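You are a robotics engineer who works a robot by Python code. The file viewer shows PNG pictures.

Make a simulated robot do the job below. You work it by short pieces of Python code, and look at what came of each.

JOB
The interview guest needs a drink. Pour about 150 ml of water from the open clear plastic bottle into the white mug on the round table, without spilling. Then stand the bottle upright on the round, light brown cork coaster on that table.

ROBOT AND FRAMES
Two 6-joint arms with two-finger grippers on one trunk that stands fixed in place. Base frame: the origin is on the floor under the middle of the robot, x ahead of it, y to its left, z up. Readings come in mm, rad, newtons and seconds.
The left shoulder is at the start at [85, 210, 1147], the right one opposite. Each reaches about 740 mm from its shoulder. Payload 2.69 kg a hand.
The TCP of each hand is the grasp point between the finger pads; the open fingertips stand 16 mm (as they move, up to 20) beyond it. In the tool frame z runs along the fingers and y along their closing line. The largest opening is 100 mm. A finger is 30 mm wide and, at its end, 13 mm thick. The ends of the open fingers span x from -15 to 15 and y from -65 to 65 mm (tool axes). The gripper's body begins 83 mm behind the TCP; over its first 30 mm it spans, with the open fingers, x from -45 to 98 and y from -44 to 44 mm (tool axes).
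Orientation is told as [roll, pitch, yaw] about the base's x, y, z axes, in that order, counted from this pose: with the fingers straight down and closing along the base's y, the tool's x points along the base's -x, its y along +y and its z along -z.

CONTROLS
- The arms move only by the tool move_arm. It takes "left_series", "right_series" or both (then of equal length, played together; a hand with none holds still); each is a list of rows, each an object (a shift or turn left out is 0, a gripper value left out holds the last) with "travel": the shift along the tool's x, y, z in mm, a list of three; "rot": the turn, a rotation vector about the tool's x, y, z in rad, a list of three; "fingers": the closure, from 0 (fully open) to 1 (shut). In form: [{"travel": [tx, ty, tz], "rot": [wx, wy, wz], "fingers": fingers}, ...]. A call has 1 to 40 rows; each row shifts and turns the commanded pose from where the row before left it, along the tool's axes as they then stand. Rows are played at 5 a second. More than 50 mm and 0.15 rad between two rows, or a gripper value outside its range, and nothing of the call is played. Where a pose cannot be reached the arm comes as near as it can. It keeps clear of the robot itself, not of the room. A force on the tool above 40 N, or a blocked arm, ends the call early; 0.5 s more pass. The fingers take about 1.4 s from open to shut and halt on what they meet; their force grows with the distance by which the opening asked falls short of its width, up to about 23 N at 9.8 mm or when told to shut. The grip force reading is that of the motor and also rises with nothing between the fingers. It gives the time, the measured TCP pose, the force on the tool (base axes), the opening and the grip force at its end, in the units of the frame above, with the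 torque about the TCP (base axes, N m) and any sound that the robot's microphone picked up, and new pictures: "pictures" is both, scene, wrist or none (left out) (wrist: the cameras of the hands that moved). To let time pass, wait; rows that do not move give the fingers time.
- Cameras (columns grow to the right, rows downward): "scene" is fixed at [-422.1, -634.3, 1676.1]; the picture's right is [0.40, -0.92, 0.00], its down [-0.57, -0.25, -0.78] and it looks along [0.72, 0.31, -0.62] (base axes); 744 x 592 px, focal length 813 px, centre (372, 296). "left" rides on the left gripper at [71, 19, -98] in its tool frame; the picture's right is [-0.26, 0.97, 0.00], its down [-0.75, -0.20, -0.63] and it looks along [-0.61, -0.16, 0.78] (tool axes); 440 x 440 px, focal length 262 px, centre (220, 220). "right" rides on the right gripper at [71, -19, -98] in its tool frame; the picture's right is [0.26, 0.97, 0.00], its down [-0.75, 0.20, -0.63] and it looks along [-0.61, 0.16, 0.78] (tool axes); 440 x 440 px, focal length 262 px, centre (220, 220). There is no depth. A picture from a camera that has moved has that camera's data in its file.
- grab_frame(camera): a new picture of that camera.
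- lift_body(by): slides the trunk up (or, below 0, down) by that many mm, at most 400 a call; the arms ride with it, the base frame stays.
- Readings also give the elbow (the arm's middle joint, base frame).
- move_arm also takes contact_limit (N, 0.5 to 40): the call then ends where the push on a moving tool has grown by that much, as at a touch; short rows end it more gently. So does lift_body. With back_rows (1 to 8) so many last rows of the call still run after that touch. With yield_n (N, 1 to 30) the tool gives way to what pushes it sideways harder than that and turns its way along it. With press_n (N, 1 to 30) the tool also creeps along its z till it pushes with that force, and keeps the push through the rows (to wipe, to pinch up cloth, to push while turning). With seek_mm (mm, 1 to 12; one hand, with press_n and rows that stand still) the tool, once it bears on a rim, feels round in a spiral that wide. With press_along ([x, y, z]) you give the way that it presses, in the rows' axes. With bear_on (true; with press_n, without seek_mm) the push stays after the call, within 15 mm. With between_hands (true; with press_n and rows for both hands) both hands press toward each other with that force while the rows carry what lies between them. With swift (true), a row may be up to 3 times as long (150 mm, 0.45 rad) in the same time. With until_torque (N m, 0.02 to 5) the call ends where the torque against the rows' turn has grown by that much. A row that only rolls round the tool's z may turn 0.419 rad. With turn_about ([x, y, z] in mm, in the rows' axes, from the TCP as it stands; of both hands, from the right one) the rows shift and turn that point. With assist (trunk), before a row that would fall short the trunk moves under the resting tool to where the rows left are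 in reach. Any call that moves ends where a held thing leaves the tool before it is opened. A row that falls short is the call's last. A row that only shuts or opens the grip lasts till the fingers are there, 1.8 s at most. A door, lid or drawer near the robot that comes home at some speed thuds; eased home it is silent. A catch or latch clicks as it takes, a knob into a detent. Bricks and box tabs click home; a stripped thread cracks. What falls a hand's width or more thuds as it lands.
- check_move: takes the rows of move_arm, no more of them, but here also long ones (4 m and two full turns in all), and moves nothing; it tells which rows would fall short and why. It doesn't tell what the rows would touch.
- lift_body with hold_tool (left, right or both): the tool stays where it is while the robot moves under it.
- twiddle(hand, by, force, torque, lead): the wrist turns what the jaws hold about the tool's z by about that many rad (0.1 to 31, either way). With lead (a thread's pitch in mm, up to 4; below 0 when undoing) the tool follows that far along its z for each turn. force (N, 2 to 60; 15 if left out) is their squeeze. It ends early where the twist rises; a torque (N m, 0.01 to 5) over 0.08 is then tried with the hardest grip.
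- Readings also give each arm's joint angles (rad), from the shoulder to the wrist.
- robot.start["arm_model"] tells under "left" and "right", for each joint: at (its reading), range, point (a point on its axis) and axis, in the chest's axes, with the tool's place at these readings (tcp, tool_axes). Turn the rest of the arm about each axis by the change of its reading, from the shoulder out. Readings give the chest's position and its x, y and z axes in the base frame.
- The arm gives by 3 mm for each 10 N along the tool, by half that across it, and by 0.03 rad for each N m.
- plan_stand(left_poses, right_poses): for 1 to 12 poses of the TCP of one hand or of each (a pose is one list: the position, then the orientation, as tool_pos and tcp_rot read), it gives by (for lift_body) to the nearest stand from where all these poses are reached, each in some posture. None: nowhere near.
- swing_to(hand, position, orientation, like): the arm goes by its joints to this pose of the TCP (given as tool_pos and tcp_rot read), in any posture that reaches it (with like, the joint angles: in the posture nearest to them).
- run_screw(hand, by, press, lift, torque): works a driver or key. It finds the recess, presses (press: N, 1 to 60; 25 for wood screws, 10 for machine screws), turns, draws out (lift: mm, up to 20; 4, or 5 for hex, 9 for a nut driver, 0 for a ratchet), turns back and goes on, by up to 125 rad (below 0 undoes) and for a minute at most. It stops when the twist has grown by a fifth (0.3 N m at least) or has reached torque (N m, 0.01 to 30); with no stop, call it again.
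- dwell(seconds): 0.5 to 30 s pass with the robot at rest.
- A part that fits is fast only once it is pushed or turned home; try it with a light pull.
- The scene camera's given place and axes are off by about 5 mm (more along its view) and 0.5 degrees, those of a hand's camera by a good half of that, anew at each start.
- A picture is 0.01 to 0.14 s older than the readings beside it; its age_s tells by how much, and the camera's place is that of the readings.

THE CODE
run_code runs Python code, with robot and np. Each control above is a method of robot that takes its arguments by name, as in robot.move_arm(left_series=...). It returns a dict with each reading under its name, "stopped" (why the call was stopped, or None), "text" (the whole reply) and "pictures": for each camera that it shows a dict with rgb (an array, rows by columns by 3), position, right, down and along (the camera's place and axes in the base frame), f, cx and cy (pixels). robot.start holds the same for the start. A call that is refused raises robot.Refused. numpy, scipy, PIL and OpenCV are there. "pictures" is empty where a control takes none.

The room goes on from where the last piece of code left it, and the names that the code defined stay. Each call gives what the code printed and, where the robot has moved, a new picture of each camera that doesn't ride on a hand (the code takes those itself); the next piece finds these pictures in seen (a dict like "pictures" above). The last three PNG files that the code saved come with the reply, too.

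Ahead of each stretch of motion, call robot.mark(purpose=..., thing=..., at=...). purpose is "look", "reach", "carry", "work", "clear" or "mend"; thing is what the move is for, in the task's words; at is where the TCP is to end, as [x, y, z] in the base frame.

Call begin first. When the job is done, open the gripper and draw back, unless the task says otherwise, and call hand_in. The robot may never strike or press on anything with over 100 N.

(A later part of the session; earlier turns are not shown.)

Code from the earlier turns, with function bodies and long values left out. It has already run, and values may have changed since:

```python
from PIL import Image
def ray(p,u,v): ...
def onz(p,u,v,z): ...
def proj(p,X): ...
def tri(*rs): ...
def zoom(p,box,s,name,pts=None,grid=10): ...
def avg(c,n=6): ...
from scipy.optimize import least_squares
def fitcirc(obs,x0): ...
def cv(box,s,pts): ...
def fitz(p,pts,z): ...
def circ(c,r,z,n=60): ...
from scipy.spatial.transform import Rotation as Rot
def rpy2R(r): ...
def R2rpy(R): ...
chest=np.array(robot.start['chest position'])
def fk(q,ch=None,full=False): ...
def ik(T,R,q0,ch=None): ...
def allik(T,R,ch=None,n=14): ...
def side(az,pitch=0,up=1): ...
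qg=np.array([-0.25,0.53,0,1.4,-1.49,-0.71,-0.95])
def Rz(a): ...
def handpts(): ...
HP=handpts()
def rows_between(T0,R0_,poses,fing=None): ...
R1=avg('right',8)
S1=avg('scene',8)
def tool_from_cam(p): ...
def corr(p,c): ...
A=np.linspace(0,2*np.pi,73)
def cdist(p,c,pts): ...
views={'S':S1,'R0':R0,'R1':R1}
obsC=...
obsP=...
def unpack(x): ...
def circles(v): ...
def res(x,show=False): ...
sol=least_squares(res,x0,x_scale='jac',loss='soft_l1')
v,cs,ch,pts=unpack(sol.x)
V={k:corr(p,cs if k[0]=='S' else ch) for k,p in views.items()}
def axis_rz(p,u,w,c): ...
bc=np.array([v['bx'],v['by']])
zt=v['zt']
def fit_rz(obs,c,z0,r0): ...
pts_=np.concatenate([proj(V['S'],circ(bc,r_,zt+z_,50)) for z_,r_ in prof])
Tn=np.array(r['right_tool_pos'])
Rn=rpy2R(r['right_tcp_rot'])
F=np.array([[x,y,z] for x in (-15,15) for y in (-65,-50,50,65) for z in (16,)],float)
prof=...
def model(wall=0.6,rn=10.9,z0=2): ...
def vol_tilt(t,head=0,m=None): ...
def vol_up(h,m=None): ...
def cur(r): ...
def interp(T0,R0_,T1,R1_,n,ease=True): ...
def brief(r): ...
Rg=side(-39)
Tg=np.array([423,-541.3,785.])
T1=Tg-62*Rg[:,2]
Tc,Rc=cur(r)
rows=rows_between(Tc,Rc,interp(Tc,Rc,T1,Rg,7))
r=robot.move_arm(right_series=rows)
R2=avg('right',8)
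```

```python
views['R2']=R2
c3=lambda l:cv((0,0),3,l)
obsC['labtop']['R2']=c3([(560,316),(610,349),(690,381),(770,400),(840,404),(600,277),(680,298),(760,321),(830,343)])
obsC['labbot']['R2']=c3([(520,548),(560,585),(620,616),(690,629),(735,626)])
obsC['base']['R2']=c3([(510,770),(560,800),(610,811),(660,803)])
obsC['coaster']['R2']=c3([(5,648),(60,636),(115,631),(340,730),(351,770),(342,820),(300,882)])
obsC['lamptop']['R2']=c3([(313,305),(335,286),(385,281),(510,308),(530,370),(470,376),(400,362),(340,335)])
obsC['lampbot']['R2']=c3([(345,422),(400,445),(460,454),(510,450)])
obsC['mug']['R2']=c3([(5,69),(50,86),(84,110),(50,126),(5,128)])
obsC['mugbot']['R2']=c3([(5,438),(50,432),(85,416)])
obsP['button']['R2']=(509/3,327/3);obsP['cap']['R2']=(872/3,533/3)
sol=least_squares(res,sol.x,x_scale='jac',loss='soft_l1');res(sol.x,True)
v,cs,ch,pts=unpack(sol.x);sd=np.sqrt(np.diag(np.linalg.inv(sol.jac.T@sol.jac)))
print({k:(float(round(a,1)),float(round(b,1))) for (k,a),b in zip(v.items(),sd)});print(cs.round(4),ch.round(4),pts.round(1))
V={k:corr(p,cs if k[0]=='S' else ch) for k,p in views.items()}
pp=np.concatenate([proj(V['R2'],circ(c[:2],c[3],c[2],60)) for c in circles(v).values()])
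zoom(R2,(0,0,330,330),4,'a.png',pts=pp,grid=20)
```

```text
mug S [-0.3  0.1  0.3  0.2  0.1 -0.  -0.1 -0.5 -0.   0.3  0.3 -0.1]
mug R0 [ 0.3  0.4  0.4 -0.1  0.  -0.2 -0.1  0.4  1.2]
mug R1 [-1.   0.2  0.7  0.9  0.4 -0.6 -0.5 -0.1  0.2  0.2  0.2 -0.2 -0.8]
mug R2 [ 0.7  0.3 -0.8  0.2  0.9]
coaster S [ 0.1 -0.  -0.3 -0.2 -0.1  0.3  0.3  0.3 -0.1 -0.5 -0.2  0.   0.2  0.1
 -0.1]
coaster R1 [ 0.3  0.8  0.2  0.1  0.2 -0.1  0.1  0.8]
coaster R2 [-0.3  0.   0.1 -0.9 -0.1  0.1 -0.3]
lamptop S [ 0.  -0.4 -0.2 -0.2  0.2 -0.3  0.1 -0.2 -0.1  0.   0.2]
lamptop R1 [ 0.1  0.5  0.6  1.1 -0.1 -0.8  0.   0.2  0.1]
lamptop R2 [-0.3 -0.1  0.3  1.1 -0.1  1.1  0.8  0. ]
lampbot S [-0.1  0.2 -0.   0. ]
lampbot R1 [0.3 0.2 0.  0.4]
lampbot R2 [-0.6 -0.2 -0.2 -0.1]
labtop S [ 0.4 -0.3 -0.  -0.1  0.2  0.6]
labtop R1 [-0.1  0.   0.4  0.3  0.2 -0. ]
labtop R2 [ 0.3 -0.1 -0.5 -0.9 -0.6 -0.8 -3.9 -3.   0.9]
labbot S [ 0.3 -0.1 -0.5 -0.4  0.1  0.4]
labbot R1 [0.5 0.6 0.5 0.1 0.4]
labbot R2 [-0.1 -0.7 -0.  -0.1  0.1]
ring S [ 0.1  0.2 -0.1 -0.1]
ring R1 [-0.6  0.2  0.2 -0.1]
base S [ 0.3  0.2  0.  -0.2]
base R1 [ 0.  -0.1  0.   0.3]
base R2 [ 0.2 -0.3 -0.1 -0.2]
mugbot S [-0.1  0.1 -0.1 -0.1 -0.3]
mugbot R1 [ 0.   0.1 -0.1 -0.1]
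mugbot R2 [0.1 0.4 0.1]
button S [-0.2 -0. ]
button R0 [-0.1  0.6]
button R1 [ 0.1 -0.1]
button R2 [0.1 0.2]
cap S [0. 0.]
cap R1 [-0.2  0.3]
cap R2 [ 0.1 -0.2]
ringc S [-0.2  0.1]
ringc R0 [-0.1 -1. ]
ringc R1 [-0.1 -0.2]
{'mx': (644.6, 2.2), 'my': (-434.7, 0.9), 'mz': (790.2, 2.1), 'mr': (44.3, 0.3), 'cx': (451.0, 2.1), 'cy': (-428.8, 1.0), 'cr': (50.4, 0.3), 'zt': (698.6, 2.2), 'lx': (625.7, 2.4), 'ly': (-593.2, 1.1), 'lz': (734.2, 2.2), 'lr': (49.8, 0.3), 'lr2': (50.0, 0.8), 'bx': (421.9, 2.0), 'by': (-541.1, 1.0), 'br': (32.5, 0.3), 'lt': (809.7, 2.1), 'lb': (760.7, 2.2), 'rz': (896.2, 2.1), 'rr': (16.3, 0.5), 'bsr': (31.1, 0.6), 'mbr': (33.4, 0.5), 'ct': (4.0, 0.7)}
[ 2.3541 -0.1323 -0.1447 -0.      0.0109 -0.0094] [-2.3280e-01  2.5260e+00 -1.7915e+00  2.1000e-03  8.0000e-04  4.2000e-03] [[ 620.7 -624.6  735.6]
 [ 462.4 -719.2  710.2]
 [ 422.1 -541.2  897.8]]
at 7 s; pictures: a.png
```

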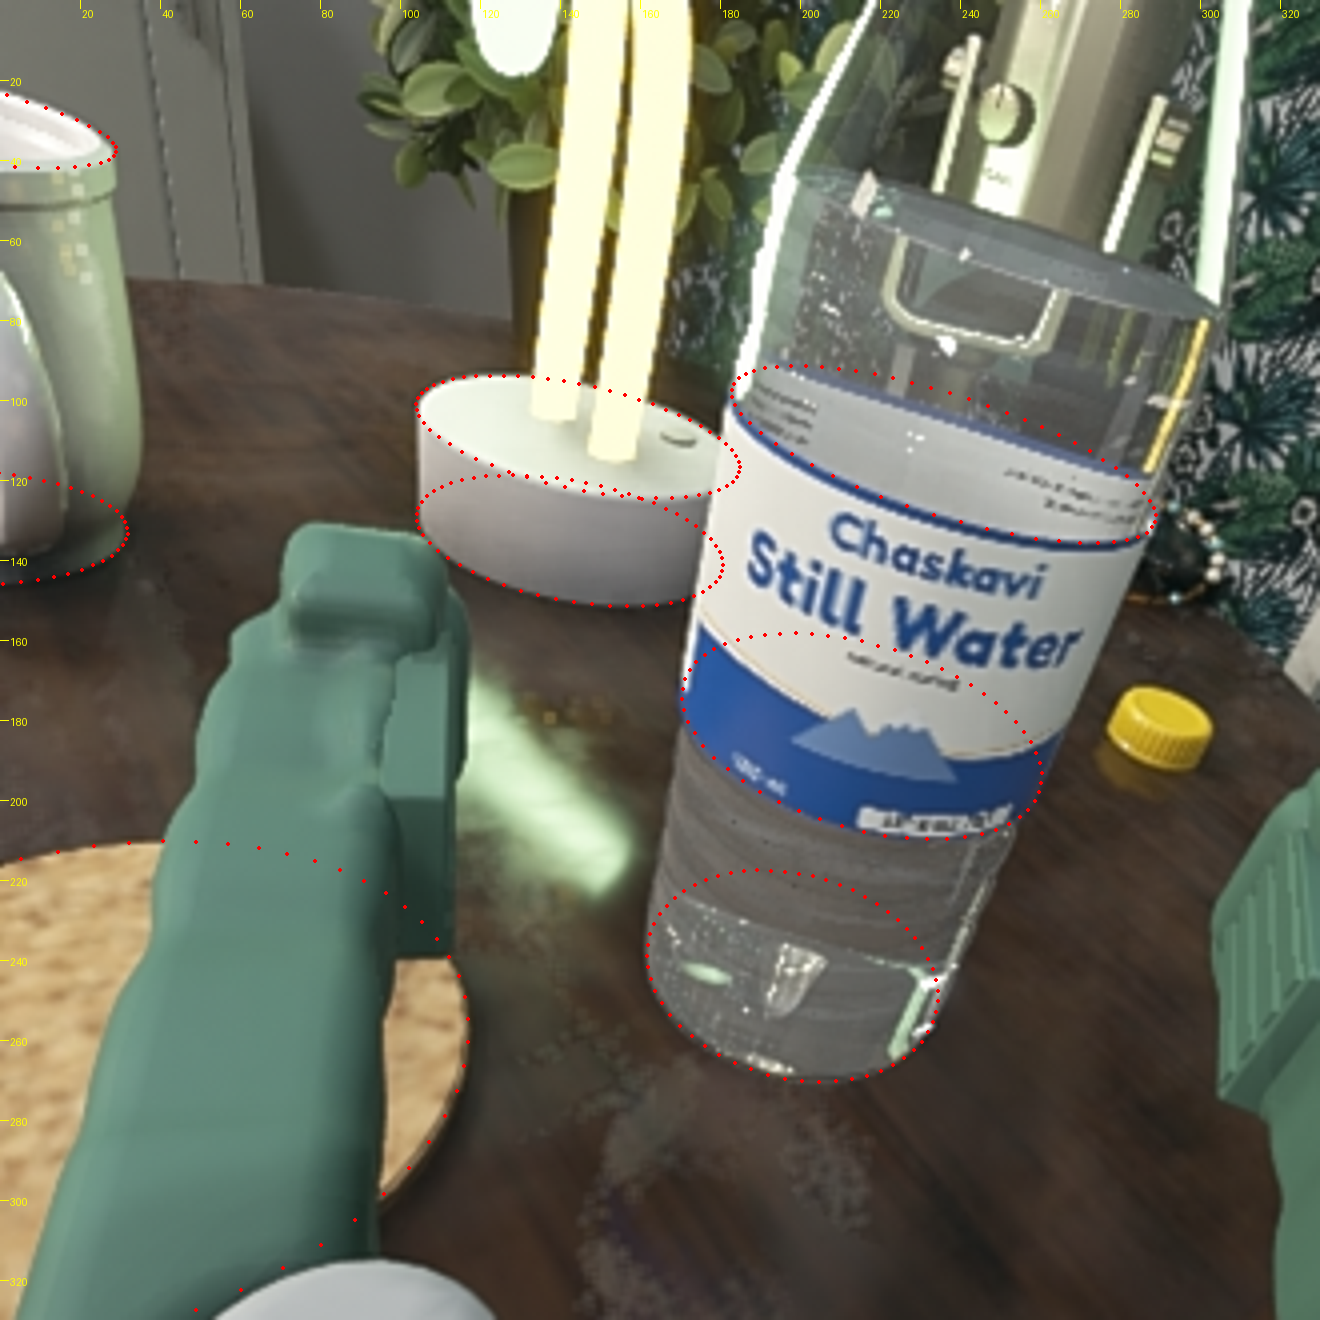

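```python
print(robot.grab_frame(camera='scene').keys())
d0=robot.dwell(seconds=2);print(d0['right_wrist_force'],d0['right_wrist_torque'],d0['left_wrist_force'])
Tc,Rc=cur(d0);print(Tc,Rc.round(3))
Tg=np.array([422.3,-541.3,785.])
po=interp(Tc,Rc,Tg,Rg,6);fg=[0,0.03,0.06,0.1,0.14,0.18]
rows=rows_between(Tc,Rc,po,fg)+[{'fingers':0.28},{'fingers':0.35},{'fingers':0.42},{},{}]
r=robot.move_arm(right_series=rows);print(r['text'])
R3=avg('right',6);r3=r
Image.fromarray(R3['rgb']).resize((1100,1100),Image.BICUBIC).save('a.png')
```

```text
dict_keys(['stopped', 'text', 'taken', 'pictures'])
[-0.3, -0.2, -0.3] [0.02, 0.0, -0.02] [-0.3, -0.7, 0.2]
[ 375.1 -499.6  784.2] [[-0.007 -0.628  0.778]
 [ 0.004 -0.778 -0.628]
 [ 1.    -0.001  0.008]]
time: 12.8
left_tool_pos: [561.4, 212.4, 755.0]
left_tcp_rot: [0.0, -0.001, -0.002]
left_wrist_force: [0.6, 1.0, 0.0]
left_mean force: [-0.06, -0.07, 0.26]
left_wrist_torque: [0.01, -0.01, 0.02]
left_finger_gap: 99.8
left_finger_force: 0.0
left_joint angles: [0.904, 0.105, 0.0, 1.061, 0.187, -1.923, 0.22]
left_elbow: [325.6, 202.0, 902.3]
right_tool_pos: [422.9, -542.7, 785.9]
right_tcp_rot: [0.622, 1.563, 3.083]
right_wrist_force: [0.0, -0.2, 4.0]
right_mean force: [-0.03, -1.3, 1.26]
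right_wrist_torque: [0.08, 0.08, 0.0]
right_finger_gap: 61.7
right_finger_force: 6.5
right_joint angles: [-0.223, 0.653, 0.0, 1.433, -1.375, -0.604, -0.998]
right_elbow: [33.4, -384.1, 833.5]
right joints allow a turn about the tool's z of: [4.014, -1.92]
trunk travel left (down, up): [-618.0, 322.0]
chest position: [-1.2, 0.5, 1059.6]
chest axes: [[1.0, -0.0003, 0.0004], [0.0003, 1.0, -0.0003], [-0.0004, 0.0003, 1.0]]
at 13 s; pictures: scene, a.png
```

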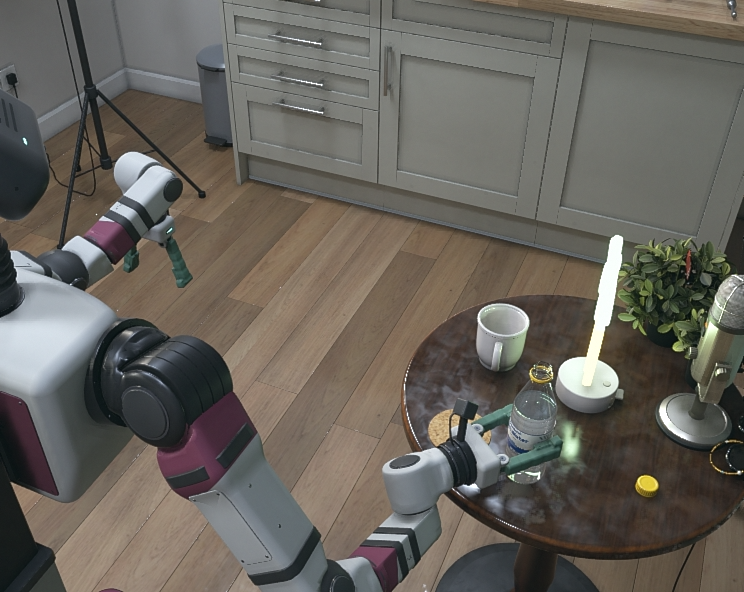

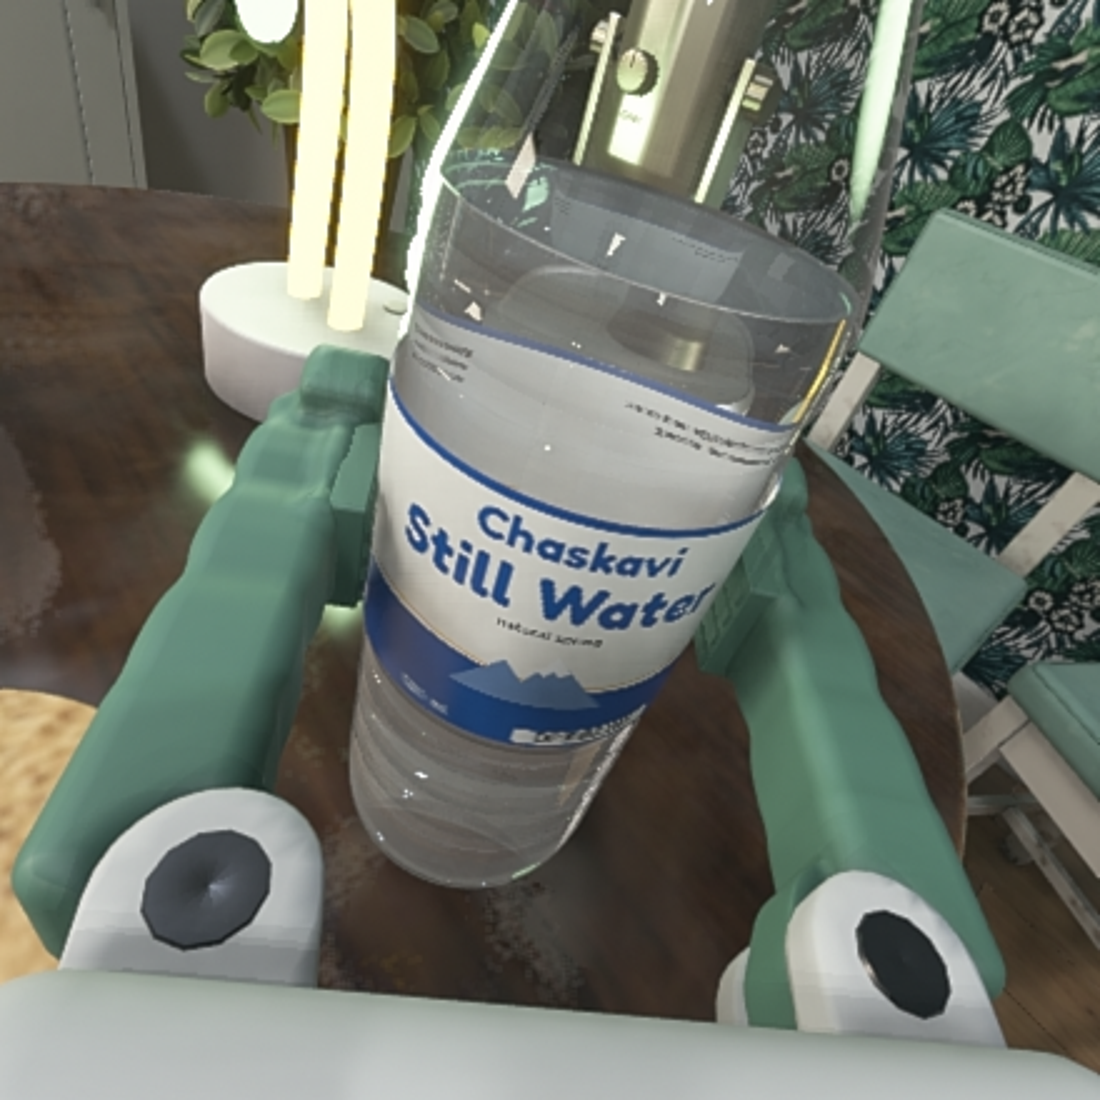

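```python
print(d0['text'])
r=robot.move_arm(right_series=[{'fingers':0.46},{},{}]);print(r['text'])
R3b=avg('right',6);r3=r
Image.fromarray(R3b['rgb']).resize((1320,1320),Image.BICUBIC).save('a.png')
```

```text
time: 9.5
left_tool_pos: [561.8, 212.2, 754.8]
left_tcp_rot: [0.0, -0.001, -0.002]
left_wrist_force: [-0.3, -0.7, 0.2]
left_mean force: [0.11, 0.0, 0.11]
left_wrist_torque: [0.0, 0.0, -0.01]
left_finger_gap: 99.8
left_finger_force: 0.1
left_joint angles: [0.904, 0.105, 0.0, 1.061, 0.187, -1.923, 0.22]
left_elbow: [325.6, 202.0, 902.3]
right_tool_pos: [375.1, -499.6, 784.2]
right_tcp_rot: [-3.043, 1.563, -0.581]
right_wrist_force: [-0.3, -0.2, -0.3]
right_mean force: [0.19, -0.25, 0.07]
right_wrist_torque: [0.02, 0.0, -0.02]
right_finger_gap: 100.0
right_finger_force: 0.1
right_joint angles: [-0.387, 0.56, 0.0, 1.639, -1.435, -0.67, -1.042]
right_elbow: [-18.2, -359.9, 827.3]
trunk travel left (down, up): [-618.0, 322.0]
chest position: [-0.7, 0.1, 1059.6]
chest axes: [[1.0, 0.0, -0.0001], [0.0, 1.0, 0.0001], [0.0001, -0.0001, 1.0]]
time: 14.0
left_tool_pos: [561.7, 212.2, 754.9]
left_tcp_rot: [0.0, -0.001, -0.002]
left_wrist_force: [-0.5, -0.4, 0.0]
left_mean force: [0.0, 0.03, -0.1]
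left_wrist_torque: [0.0, 0.02, -0.01]
left_finger_gap: 99.8
left_finger_force: 0.1
left_joint angles: [0.904, 0.105, 0.0, 1.061, 0.187, -1.923, 0.22]
left_elbow: [325.6, 202.0, 902.3]
right_tool_pos: [423.0, -542.6, 785.9]
right_tcp_rot: [0.424, 1.564, 2.884]
right_wrist_force: [0.4, -1.2, 0.8]
right_mean force: [0.0, -1.5, 1.62]
right_wrist_torque: [-0.03, -0.03, -0.02]
right_finger_gap: 60.4
right_finger_force: 13.7
right_joint angles: [-0.225, 0.653, 0.0, 1.438, -1.37, -0.606, -1.004]
right_elbow: [34.6, -384.6, 835.0]
right joints allow a turn about the tool's z of: [4.014, -1.92]
trunk travel left (down, up): [-618.0, 322.0]
chest position: [-0.7, -0.1, 1059.6]
chest axes: [[1.0, 0.0001, 0.0], [-0.0001, 1.0, 0.0003], [0.0, -0.0003, 1.0]]
at 14 s; pictures: scene, a.png
```

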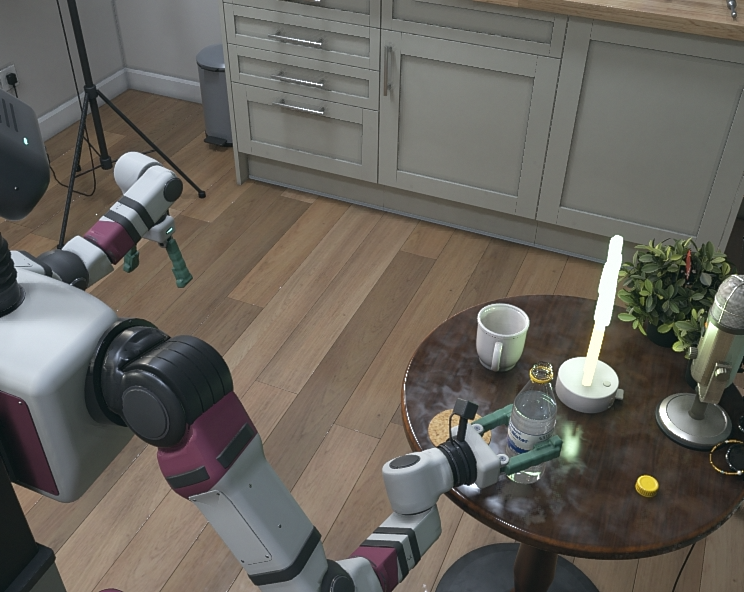

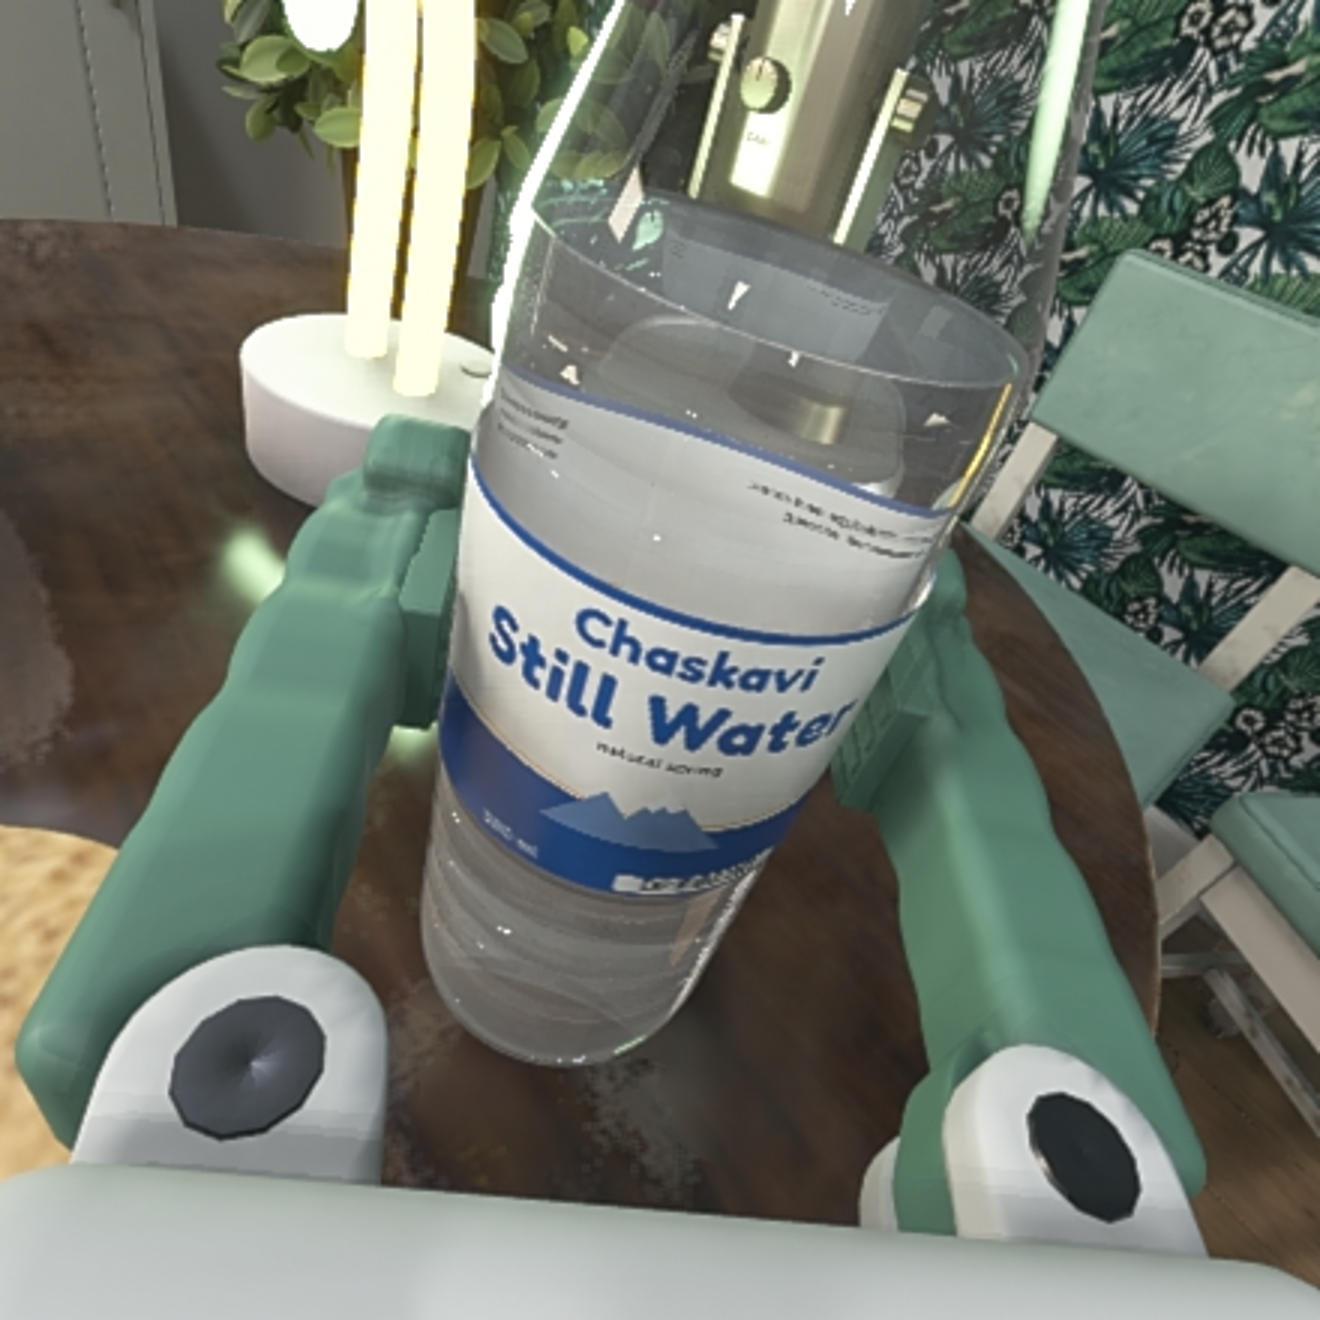

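```python
def cdist3(p,C,ax,rad,pts):
    ax=ax/np.linalg.norm(ax);e1=np.cross(ax,[.3,.5,.1]);e1/=np.linalg.norm(e1);e2=np.cross(ax,e1)
    X=C+rad*(np.outer(np.cos(A),e1)+np.outer(np.sin(A),e2));Q=proj(p,X);o=[];a=Q[:-1];e=Q[1:]-a
    for u in np.array(pts):
        t=np.clip(((u-a)*e).sum(1)/(e*e).sum(1),0,1);d=u-a-t[:,None]*e;n=np.linalg.norm(d,axis=1);i=n.argmin()
        o.append(n[i]*np.sign(e[i,0]*d[i,1]-e[i,1]*d[i,0]))
    return np.array(o)
zt=v['zt'];LT=v['lt']-zt;LB=v['lb']-zt
T3,Rr3=cur(r3);C3=corr(R3b,ch)
ob3={'lt':c3([(474,460),(510,510),(580,565),(660,603),(750,629),(830,638),(890,627),(922,603)]),
'lb':c3([(441,765),(470,812),(530,858),(600,888),(680,898),(730,888)]),
'base':c3([(432,985),(470,1035),(530,1062),(580,1065),(640,1043)]),
'water':c3([(533,212),(580,262),(660,310),(760,351),(870,378),(960,387),(1010,378)])}
def rb(x):
    B=x[:3];ax=np.array([x[3],x[4],1]);ax/=np.linalg.norm(ax)
    return np.r_[cdist3(C3,B+ax*LT,ax,x[7],ob3['lt']),cdist3(C3,B+ax*LB,ax,x[7],ob3['lb']),cdist3(C3,B+ax*2,ax,31.1,ob3['base']),cdist3(C3,B+ax*x[5],np.array([0,0,1.]),x[6],ob3['water']),(x[7]-32.5)*3]
s=least_squares(rb,[422,-541,699,0,0,139,30.5,32.5]);print(s.x.round(3),s.fun.round(1))
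Bt=Rr3.T@(s.x[:3]-T3);axt=Rr3.T@np.array([s.x[3],s.x[4],1]);axt/=np.linalg.norm(axt)
print('base in tool',Bt,'axis',axt,'mouth',Bt+214*axt)
S3=avg('scene',6);VS=corr(S3,cs)
ax=np.array([s.x[3],s.x[4],1])
zoom(S3,(480,350,580,500),9,'b.png',pts=np.concatenate([proj(VS,circ((s.x[:3]+ax*z_)[:2],r_,s.x[2]+z_,40)) for z_,r_ in ((214,13),(197.6,16.3),(LT,32.5),(2,31.1))]))
```

```text
[ 4.21122e+02 -5.40265e+02  6.98885e+02  1.00000e-03 -5.00000e-03
  1.37342e+02  2.84330e+01  3.25920e+01] [-0.9 -1.6 -0.6 -0.2  0.3  1.2  0.7 -1.   0.2  0.1 -0.6  0.1  1.4  1.7
 -0.6  0.4 -0.1 -0.3 -1.   1.2 -0.7  0.7  1.2 -0.1 -1.4 -0.9  0.3]
base in tool [-87.02984527  -0.87346798  -2.39043435] axis [ 0.99998088  0.00569136 -0.00241904] mouth [126.96606265   0.3444837   -2.90810901]
at 14 s; pictures: b.png
```

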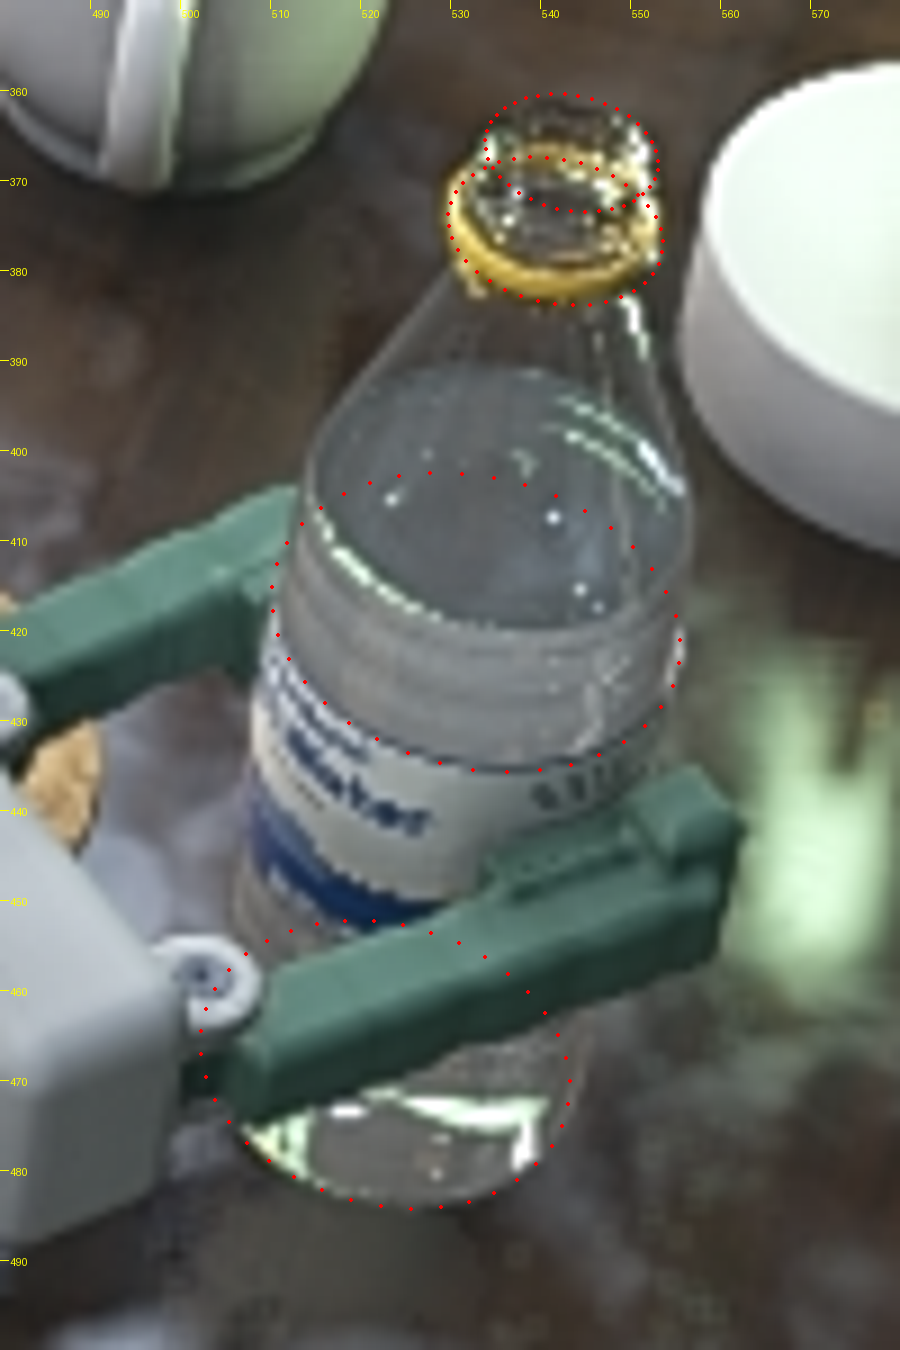

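```python
from scipy.interpolate import CubicSpline,PchipInterpolator
MUG=np.array([v['mx'],v['my'],v['mz']]);AZ=-20
ub=np.array([np.cos(np.radians(AZ+90)),np.sin(np.radians(AZ+90)),0])
LIP=Bt+214*axt+np.array([0,12,0])
def pourpose(t,off=None,h=None):
    off=np.interp(t,[0,60,74,90],[30,30,17,17]) if off is None else off
    h=np.interp(t,[60,68,74,80,86],[46,30,21,18,15]) if h is None else h
    R=side(AZ)@Rz(np.radians(t));return MUG+ub*off+[0,0,h]-R@LIP,R
zs=np.r_[np.arange(0,214,3.),214];rs=np.interp(zs,*prof.T);rs[(zs>194)&(zs<204)]=16.5
aa=np.linspace(0,2*np.pi,36,endpoint=False)
BP=np.concatenate([Bt+z_*axt+r_*np.stack([0*aa,np.cos(aa),np.sin(aa)],1) for z_,r_ in zip(zs,rs)])
def dmug(X):
    d=np.hypot(np.maximum(np.hypot(*(X[:,:2]-MUG[:2]).T)-45.5,0),np.maximum(X[:,2]-MUG[2],0))
    hd=np.array([np.cos(np.radians(190)),np.sin(np.radians(190))])
    d2=np.hypot(np.maximum(np.hypot(*(X[:,:2]-MUG[:2]-60*hd).T)-20,0),np.maximum(X[:,2]-MUG[2]+10,0))
    return min(d.min(),d2.min())
def report(po,q,ch_,every=1):
    for i,(T,R) in enumerate(po):
        q,e=ik(T,R,q,ch_);X=T+BP@R.T;H=T+HP@R.T
        if i%every==0 or i==len(po)-1: print(i,T.round(),'mug',round(dmug(X)),round(dmug(H)),'tab',round(X[:,2].min()-zt),round(H[:,2].min()-zt),q.round(2),round(e,1))
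ch1=np.array(r3['chest position']);qn=np.array(r3['right_joint angles'])
report([pourpose(t) for t in (60,64,68,72,74,76,80,84,87)],qn,ch1)
Te,Re=pourpose(60)
W=np.array([T3,T3+[0,2,14],[440,-500,822],[500,-400,828],[585,-325,826],[660,-302,812],Te])
L=np.r_[0,np.cumsum(np.linalg.norm(np.diff(W,axis=0),axis=1))];sp=PchipInterpolator(L/L[-1],W)
N=30;carry=[]
sm=lambda s:(lambda s:s*s*(3-2*s))(np.clip(s,0,1))
for i in range(1,N+1):
    u=i/N;s_=sm(u/0.92)
    R=side(-39+(AZ+39)*sm((s_-.05)/.85))@Rz(np.radians(60*sm((u-.45)/.55)))
    carry.append((sp(s_),R))
report(carry,qn,ch1,2)
rows=rows_between(T3,Rg,carry)
print(max(np.linalg.norm(x['travel']) for x in rows),max(np.linalg.norm(x['rot']) for x in rows))
print(robot.check_move(right_series=rows)['text'])
```

```text
0 [ 697. -298.  783.] mug 25 44 tab 17 21 [ 0.67  0.23  0.    0.54 -2.17 -0.47  0.39] 0.0
1 [ 697. -299.  784.] mug 20 43 tab 22 20 [ 0.66  0.23  0.    0.54 -2.17 -0.47  0.46] 0.0
2 [ 697. -300.  784.] mug 15 43 tab 27 20 [ 0.66  0.23  0.    0.55 -2.16 -0.46  0.53] 0.0
3 [ 696. -301.  787.] mug 10 43 tab 34 22 [ 0.65  0.23  0.    0.57 -2.14 -0.46  0.57] 0.0
4 [ 696. -302.  788.] mug 8 42 tab 38 23 [ 0.65  0.23  0.    0.58 -2.13 -0.45  0.59] 0.0
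5 [ 696. -301.  792.] mug 8 43 tab 43 26 [ 0.65  0.23  0.    0.6  -2.1  -0.44  0.6 ] 0.0
6 [ 697. -300.  798.] mug 9 44 tab 55 33 [ 0.64  0.23  0.    0.64 -2.05 -0.43  0.6 ] 0.0
7 [ 697. -300.  805.] mug 10 45 tab 67 40 [ 0.63  0.22  0.    0.67 -1.99 -0.42  0.61] 0.0
8 [ 697. -300.  811.] mug 10 46 tab 77 47 [ 0.63  0.22  0.    0.7  -1.94 -0.42  0.61] 0.0
0 [ 423. -543.  788.] mug 137 102 tab 2 44 [-0.22  0.66  0.    1.44 -1.37 -0.61 -1.  ] 0.0
2 [ 423. -541.  800.] mug 136 101 tab 14 56 [-0.23  0.67  0.    1.5  -1.3  -0.62 -1.08] 0.0
4 [ 428. -526.  813.] mug 125 92 tab 28 70 [-0.22  0.63  0.    1.58 -1.21 -0.65 -1.23] 0.0
6 [ 442. -497.  822.] mug 101 74 tab 37 79 [-0.18  0.54  0.    1.65 -1.16 -0.66 -1.41] 0.0
8 [ 459. -464.  826.] mug 77 63 tab 40 82 [-0.13  0.44  0.    1.69 -1.16 -0.64 -1.54] 0.0
10 [ 481. -427.  828.] mug 56 69 tab 42 84 [-0.07  0.33  0.    1.69 -1.18 -0.6  -1.65] 0.0
12 [ 507. -391.  828.] mug 45 81 tab 42 84 [ 0.    0.23  0.    1.65 -1.21 -0.55 -1.72] 0.0
14 [ 540. -357.  827.] mug 50 51 tab 41 83 [ 0.09  0.16  0.    1.57 -1.25 -0.49 -1.72] 0.0
16 [ 575. -330.  826.] mug 52 40 tab 38 78 [ 0.19  0.13  0.    1.44 -1.32 -0.45 -1.57] 0.0
18 [ 612. -314.  823.] mug 54 23 tab 34 69 [ 0.3   0.15  0.    1.27 -1.44 -0.41 -1.27] 0.0
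20 [ 648. -304.  816.] mug 57 20 tab 27 57 [ 0.42  0.17  0.    1.05 -1.64 -0.4  -0.84] 0.0
22 [ 673. -300.  805.] mug 51 30 tab 21 44 [ 0.52  0.2   0.    0.85 -1.85 -0.41 -0.4 ] 0.0
24 [ 689. -299.  791.] mug 40 44 tab 13 30 [ 0.61  0.22  0.    0.66 -2.05 -0.44  0.02] 0.0
26 [ 697. -298.  784.] mug 31 47 tab 13 23 [ 0.66  0.23  0.    0.55 -2.16 -0.47  0.29] 0.0
28 [ 697. -298.  783.] mug 26 44 tab 17 21 [ 0.67  0.23  0.    0.54 -2.17 -0.47  0.38] 0.0
29 [ 697. -298.  783.] mug 25 44 tab 17 21 [ 0.67  0.23  0.    0.54 -2.17 -0.47  0.39] 0.0
23.71992574918047 0.09502955566446111
every row is in reach
at 14 s; pictures: scene
```

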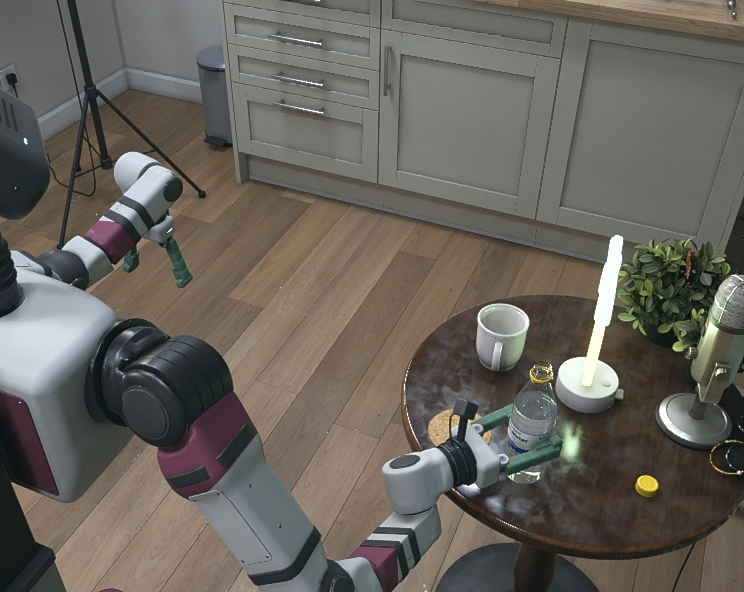

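```python
def pourpose(t,off=None,h=None):
    off=np.interp(t,[0,60,74,90],[30,30,17,17]) if off is None else off
    h=np.interp(t,[60,68,74,80,86],[60,39,24,19,16]) if h is None else h
    R=side(AZ)@Rz(np.radians(t));return MUG+ub*off+[0,0,h]-R@LIP,R
Te,Re=pourpose(60)
W=np.array([T3,T3+[0,2,16],[440,-500,824],[500,-398,830],[585,-320,830],[660,-299,818],Te])
L=np.r_[0,np.cumsum(np.linalg.norm(np.diff(W,axis=0),axis=1))];sp=PchipInterpolator(L/L[-1],W)
N=32;carry=[]
for i in range(1,N+1):
    u=i/N;s_=sm(u/0.88)
    R=side(-39+(AZ+39)*sm((s_-.05)/.85))@Rz(np.radians(60*sm((u-.48)/.52)))
    carry.append((sp(s_),R))
print(min(dmug(T+HP@R.T) for T,R in carry),min((T+BP@R.T)[:,2].min()-zt for T,R in carry[5:]))
rows=rows_between(T3,Rg,carry)
robot.mark(purpose='carry',thing='open clear plastic bottle to the white mug',at=Te.tolist())
r=robot.move_arm(right_series=rows);brief(r);CMD=(Te,Re)
d1=robot.dwell(seconds=4);print(d1['right_mean force']);brief(d1)
Tc,Rc=cur(d1);print(Tc-Te,Rot.from_matrix(Re.T@Rc).as_rotvec())
R4=avg('right',6);S4=avg('scene',6)
Image.fromarray(R4['rgb']).resize((1320,1320),Image.BICUBIC).save('a.png')
def bottle_pts(p,T,R,rings=((214,13),(197.6,16.3),(LT,32.5),(LB,32.5),(2,31.1))):
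    a=np.linspace(0,2*np.pi,40)
    return np.concatenate([proj(p,T+(Bt+z_*axt+r_*np.stack([0*a,np.cos(a),np.sin(a)],1))@R.T) for z_,r_ in rings])
zoom(S4,(380,220,560,380),7,'b.png',pts=bottle_pts(corr(S4,cs),Tc,Rc))
```

```text
25.996686542259972 20.406875765394375
time 21.4
stopped None
right_tool_pos [696.3, -299.5, 796.0]
right_tcp_rot [-1.559, 0.52, 1.227]
right_wrist_force [0.1, -0.5, -4.8]
right_wrist_torque [-0.14, 0.01, 0.01]
right_finger_gap 61.9
right_finger_force 15.0
right_joint angles [0.632, 0.22, 0.0, 0.648, -2.021, -0.431, 0.225]
chest position [0.7, 0.2, 1059.2]
[0.01, -0.07, -4.01]
time 25.4
stopped None
right_tool_pos [696.3, -299.4, 795.7]
right_tcp_rot [-1.558, 0.523, 1.224]
right_wrist_force [0.7, 0.2, -3.9]
right_wrist_torque [-0.18, 0.02, -0.01]
right_finger_gap 61.9
right_finger_force 14.9
right_joint angles [0.632, 0.22, 0.0, 0.646, -2.023, -0.433, 0.225]
chest position [0.8, 0.3, 1059.2]
[-1.04399768 -1.00848087 -1.75351343] [-0.01166215 -0.00196961  0.00058619]
at 25 s; pictures: scene, a.png, b.png
```

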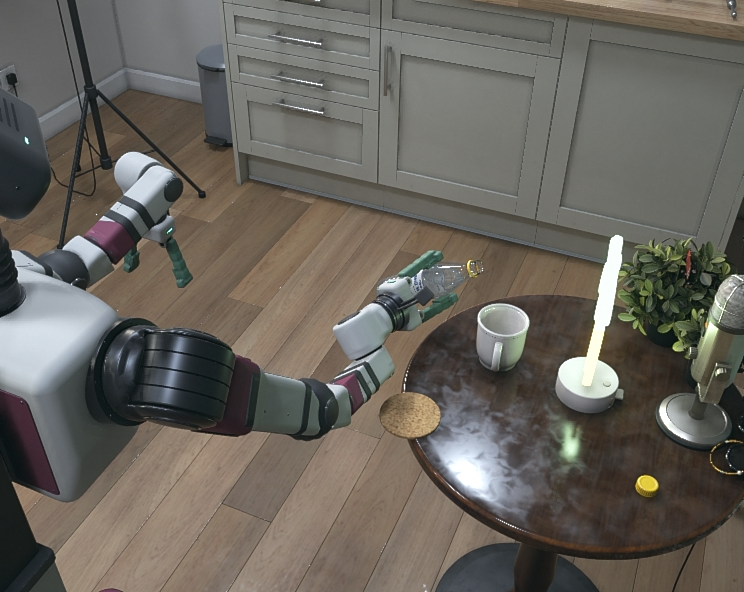

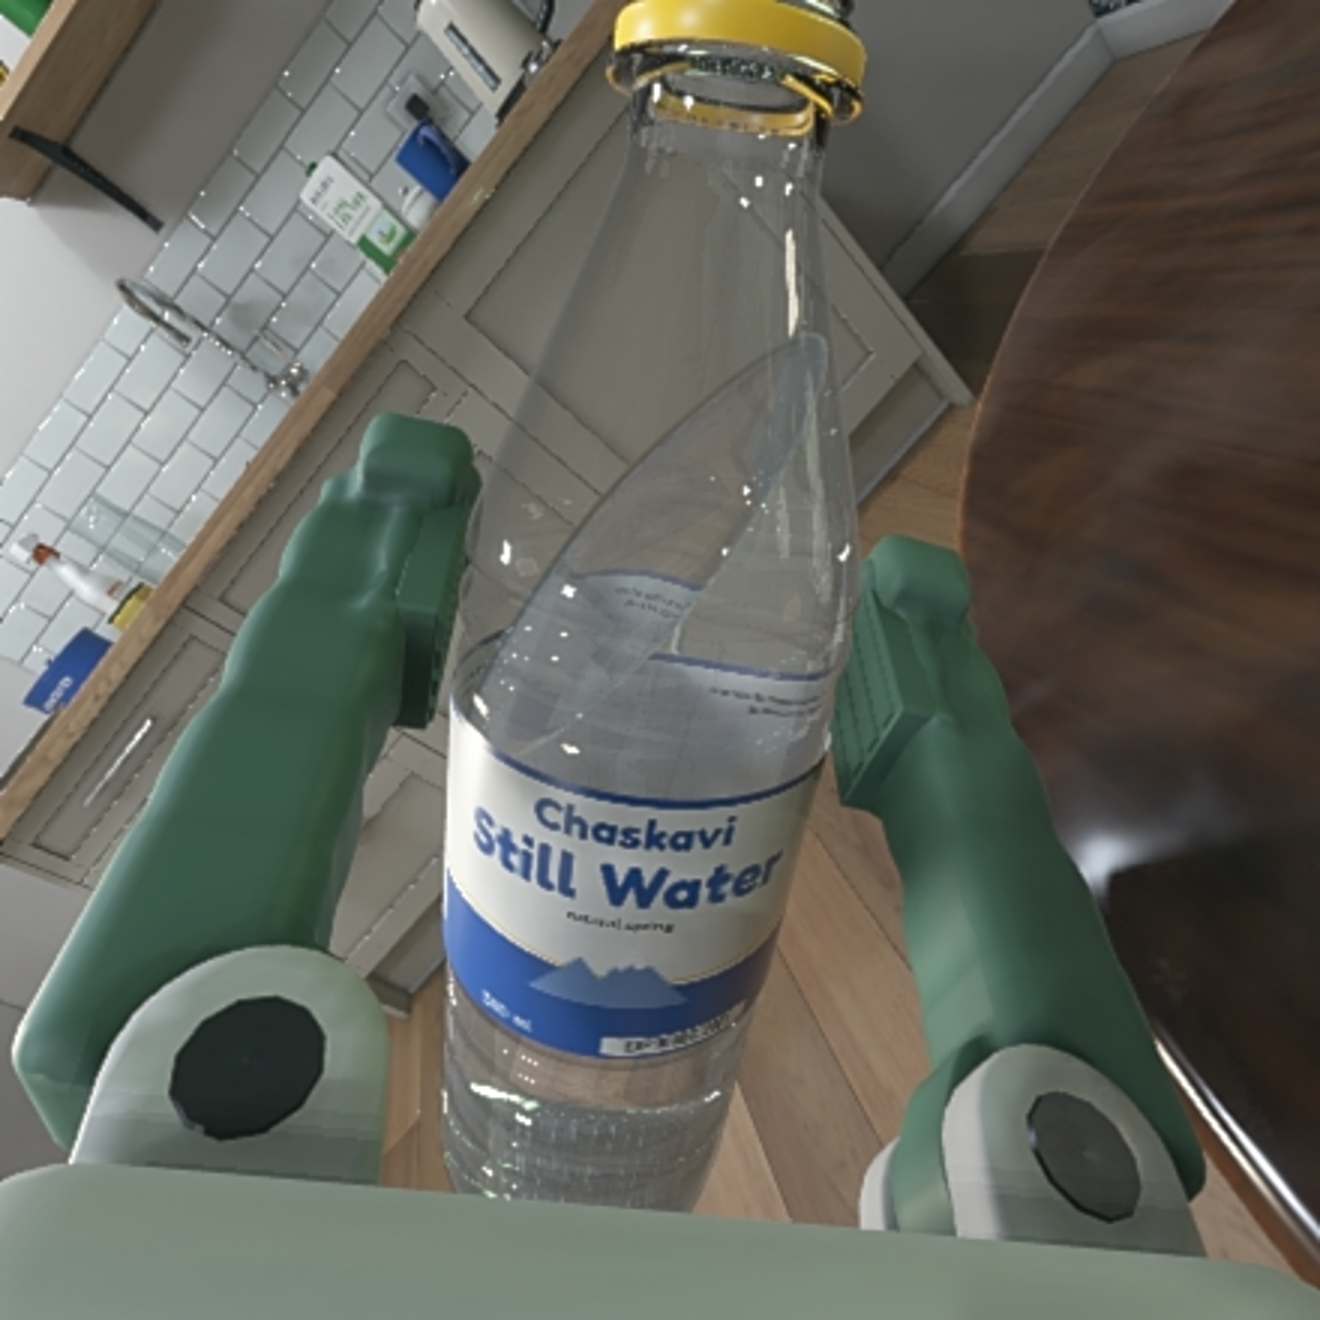

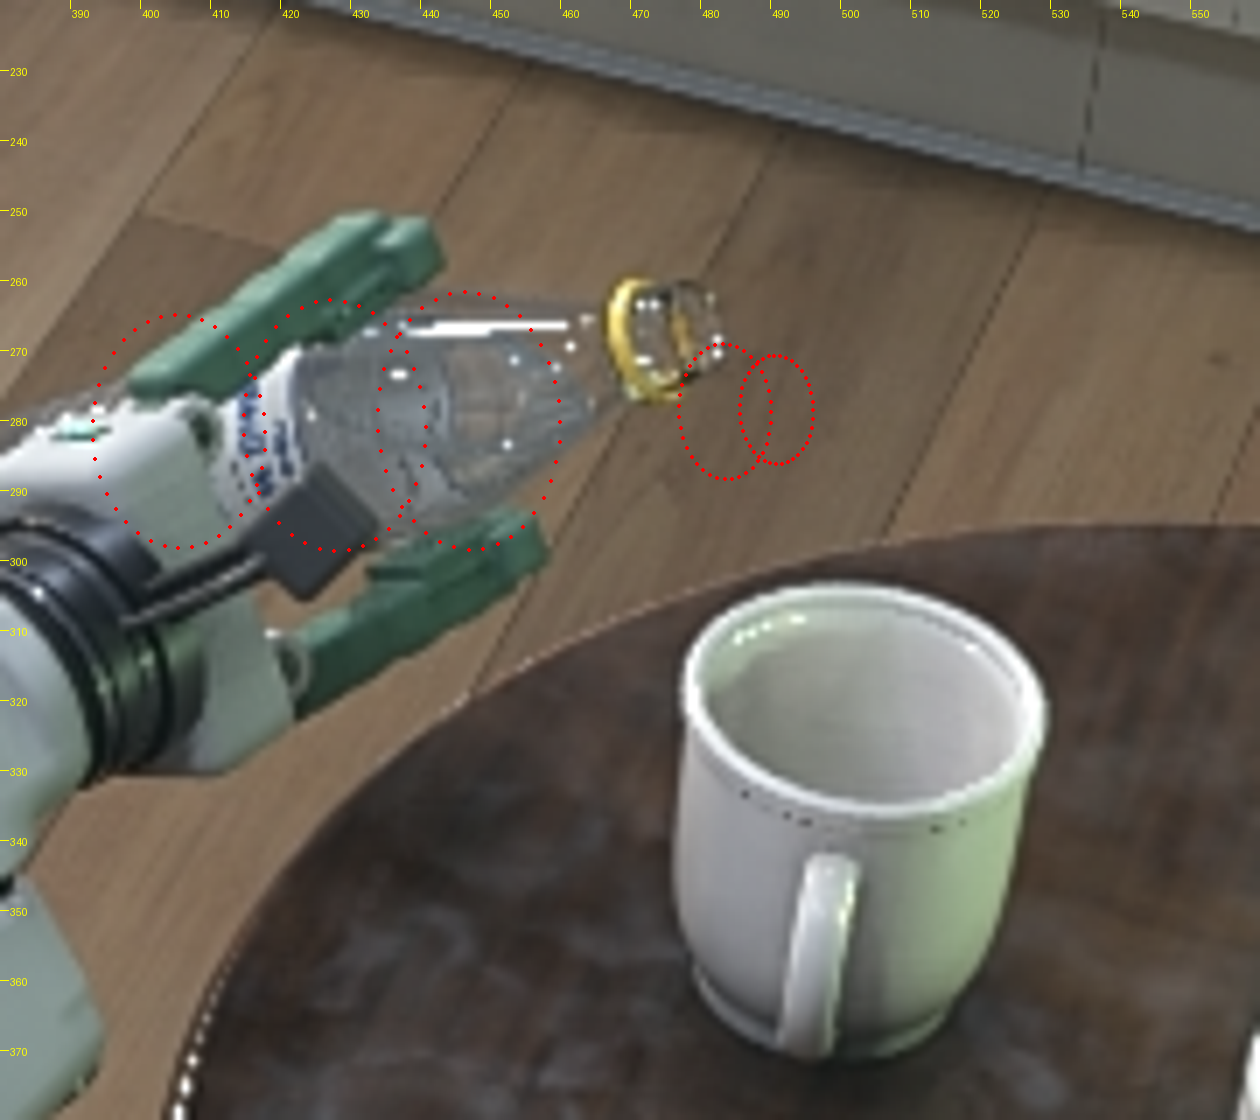

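```python
zoom(S4,(360,370,480,470),10,'a.png')
zoom(R4,(130,0,310,200),7,'b.png')
zoom(R4,(130,200,310,410),7,'c.png')
print(r['text'])
```

```text
time: 21.4
left_tool_pos: [562.1, 211.9, 753.3]
left_tcp_rot: [0.001, 0.001, -0.002]
left_wrist_force: [0.0, 0.0, 0.0]
left_wrist_torque: [0.0, -0.02, -0.01]
left_finger_gap: 99.8
left_finger_force: 0.1
left_joint angles: [0.904, 0.105, 0.0, 1.061, 0.188, -1.923, 0.22]
left_elbow: [325.6, 202.0, 902.3]
right_tool_pos: [696.3, -299.5, 796.0]
right_tcp_rot: [-1.559, 0.52, 1.227]
right_wrist_force: [0.1, -0.5, -4.8]
right_wrist_torque: [-0.14, 0.01, 0.01]
right_finger_gap: 61.9
right_finger_force: 15.0
right_joint angles: [0.632, 0.22, 0.0, 0.648, -2.021, -0.431, 0.225]
right_elbow: [274.2, -253.3, 853.4]
right joints allow a turn about the tool's z of: [2.793, -3.142]
trunk travel left (down, up): [-618.0, 322.0]
chest position: [0.7, 0.2, 1059.2]
chest axes: [[1.0, 0.0, -0.0011], [0.0, 1.0, 0.0004], [0.0011, -0.0004, 1.0]]
at 25 s; pictures: a.png, b.png, c.png
```

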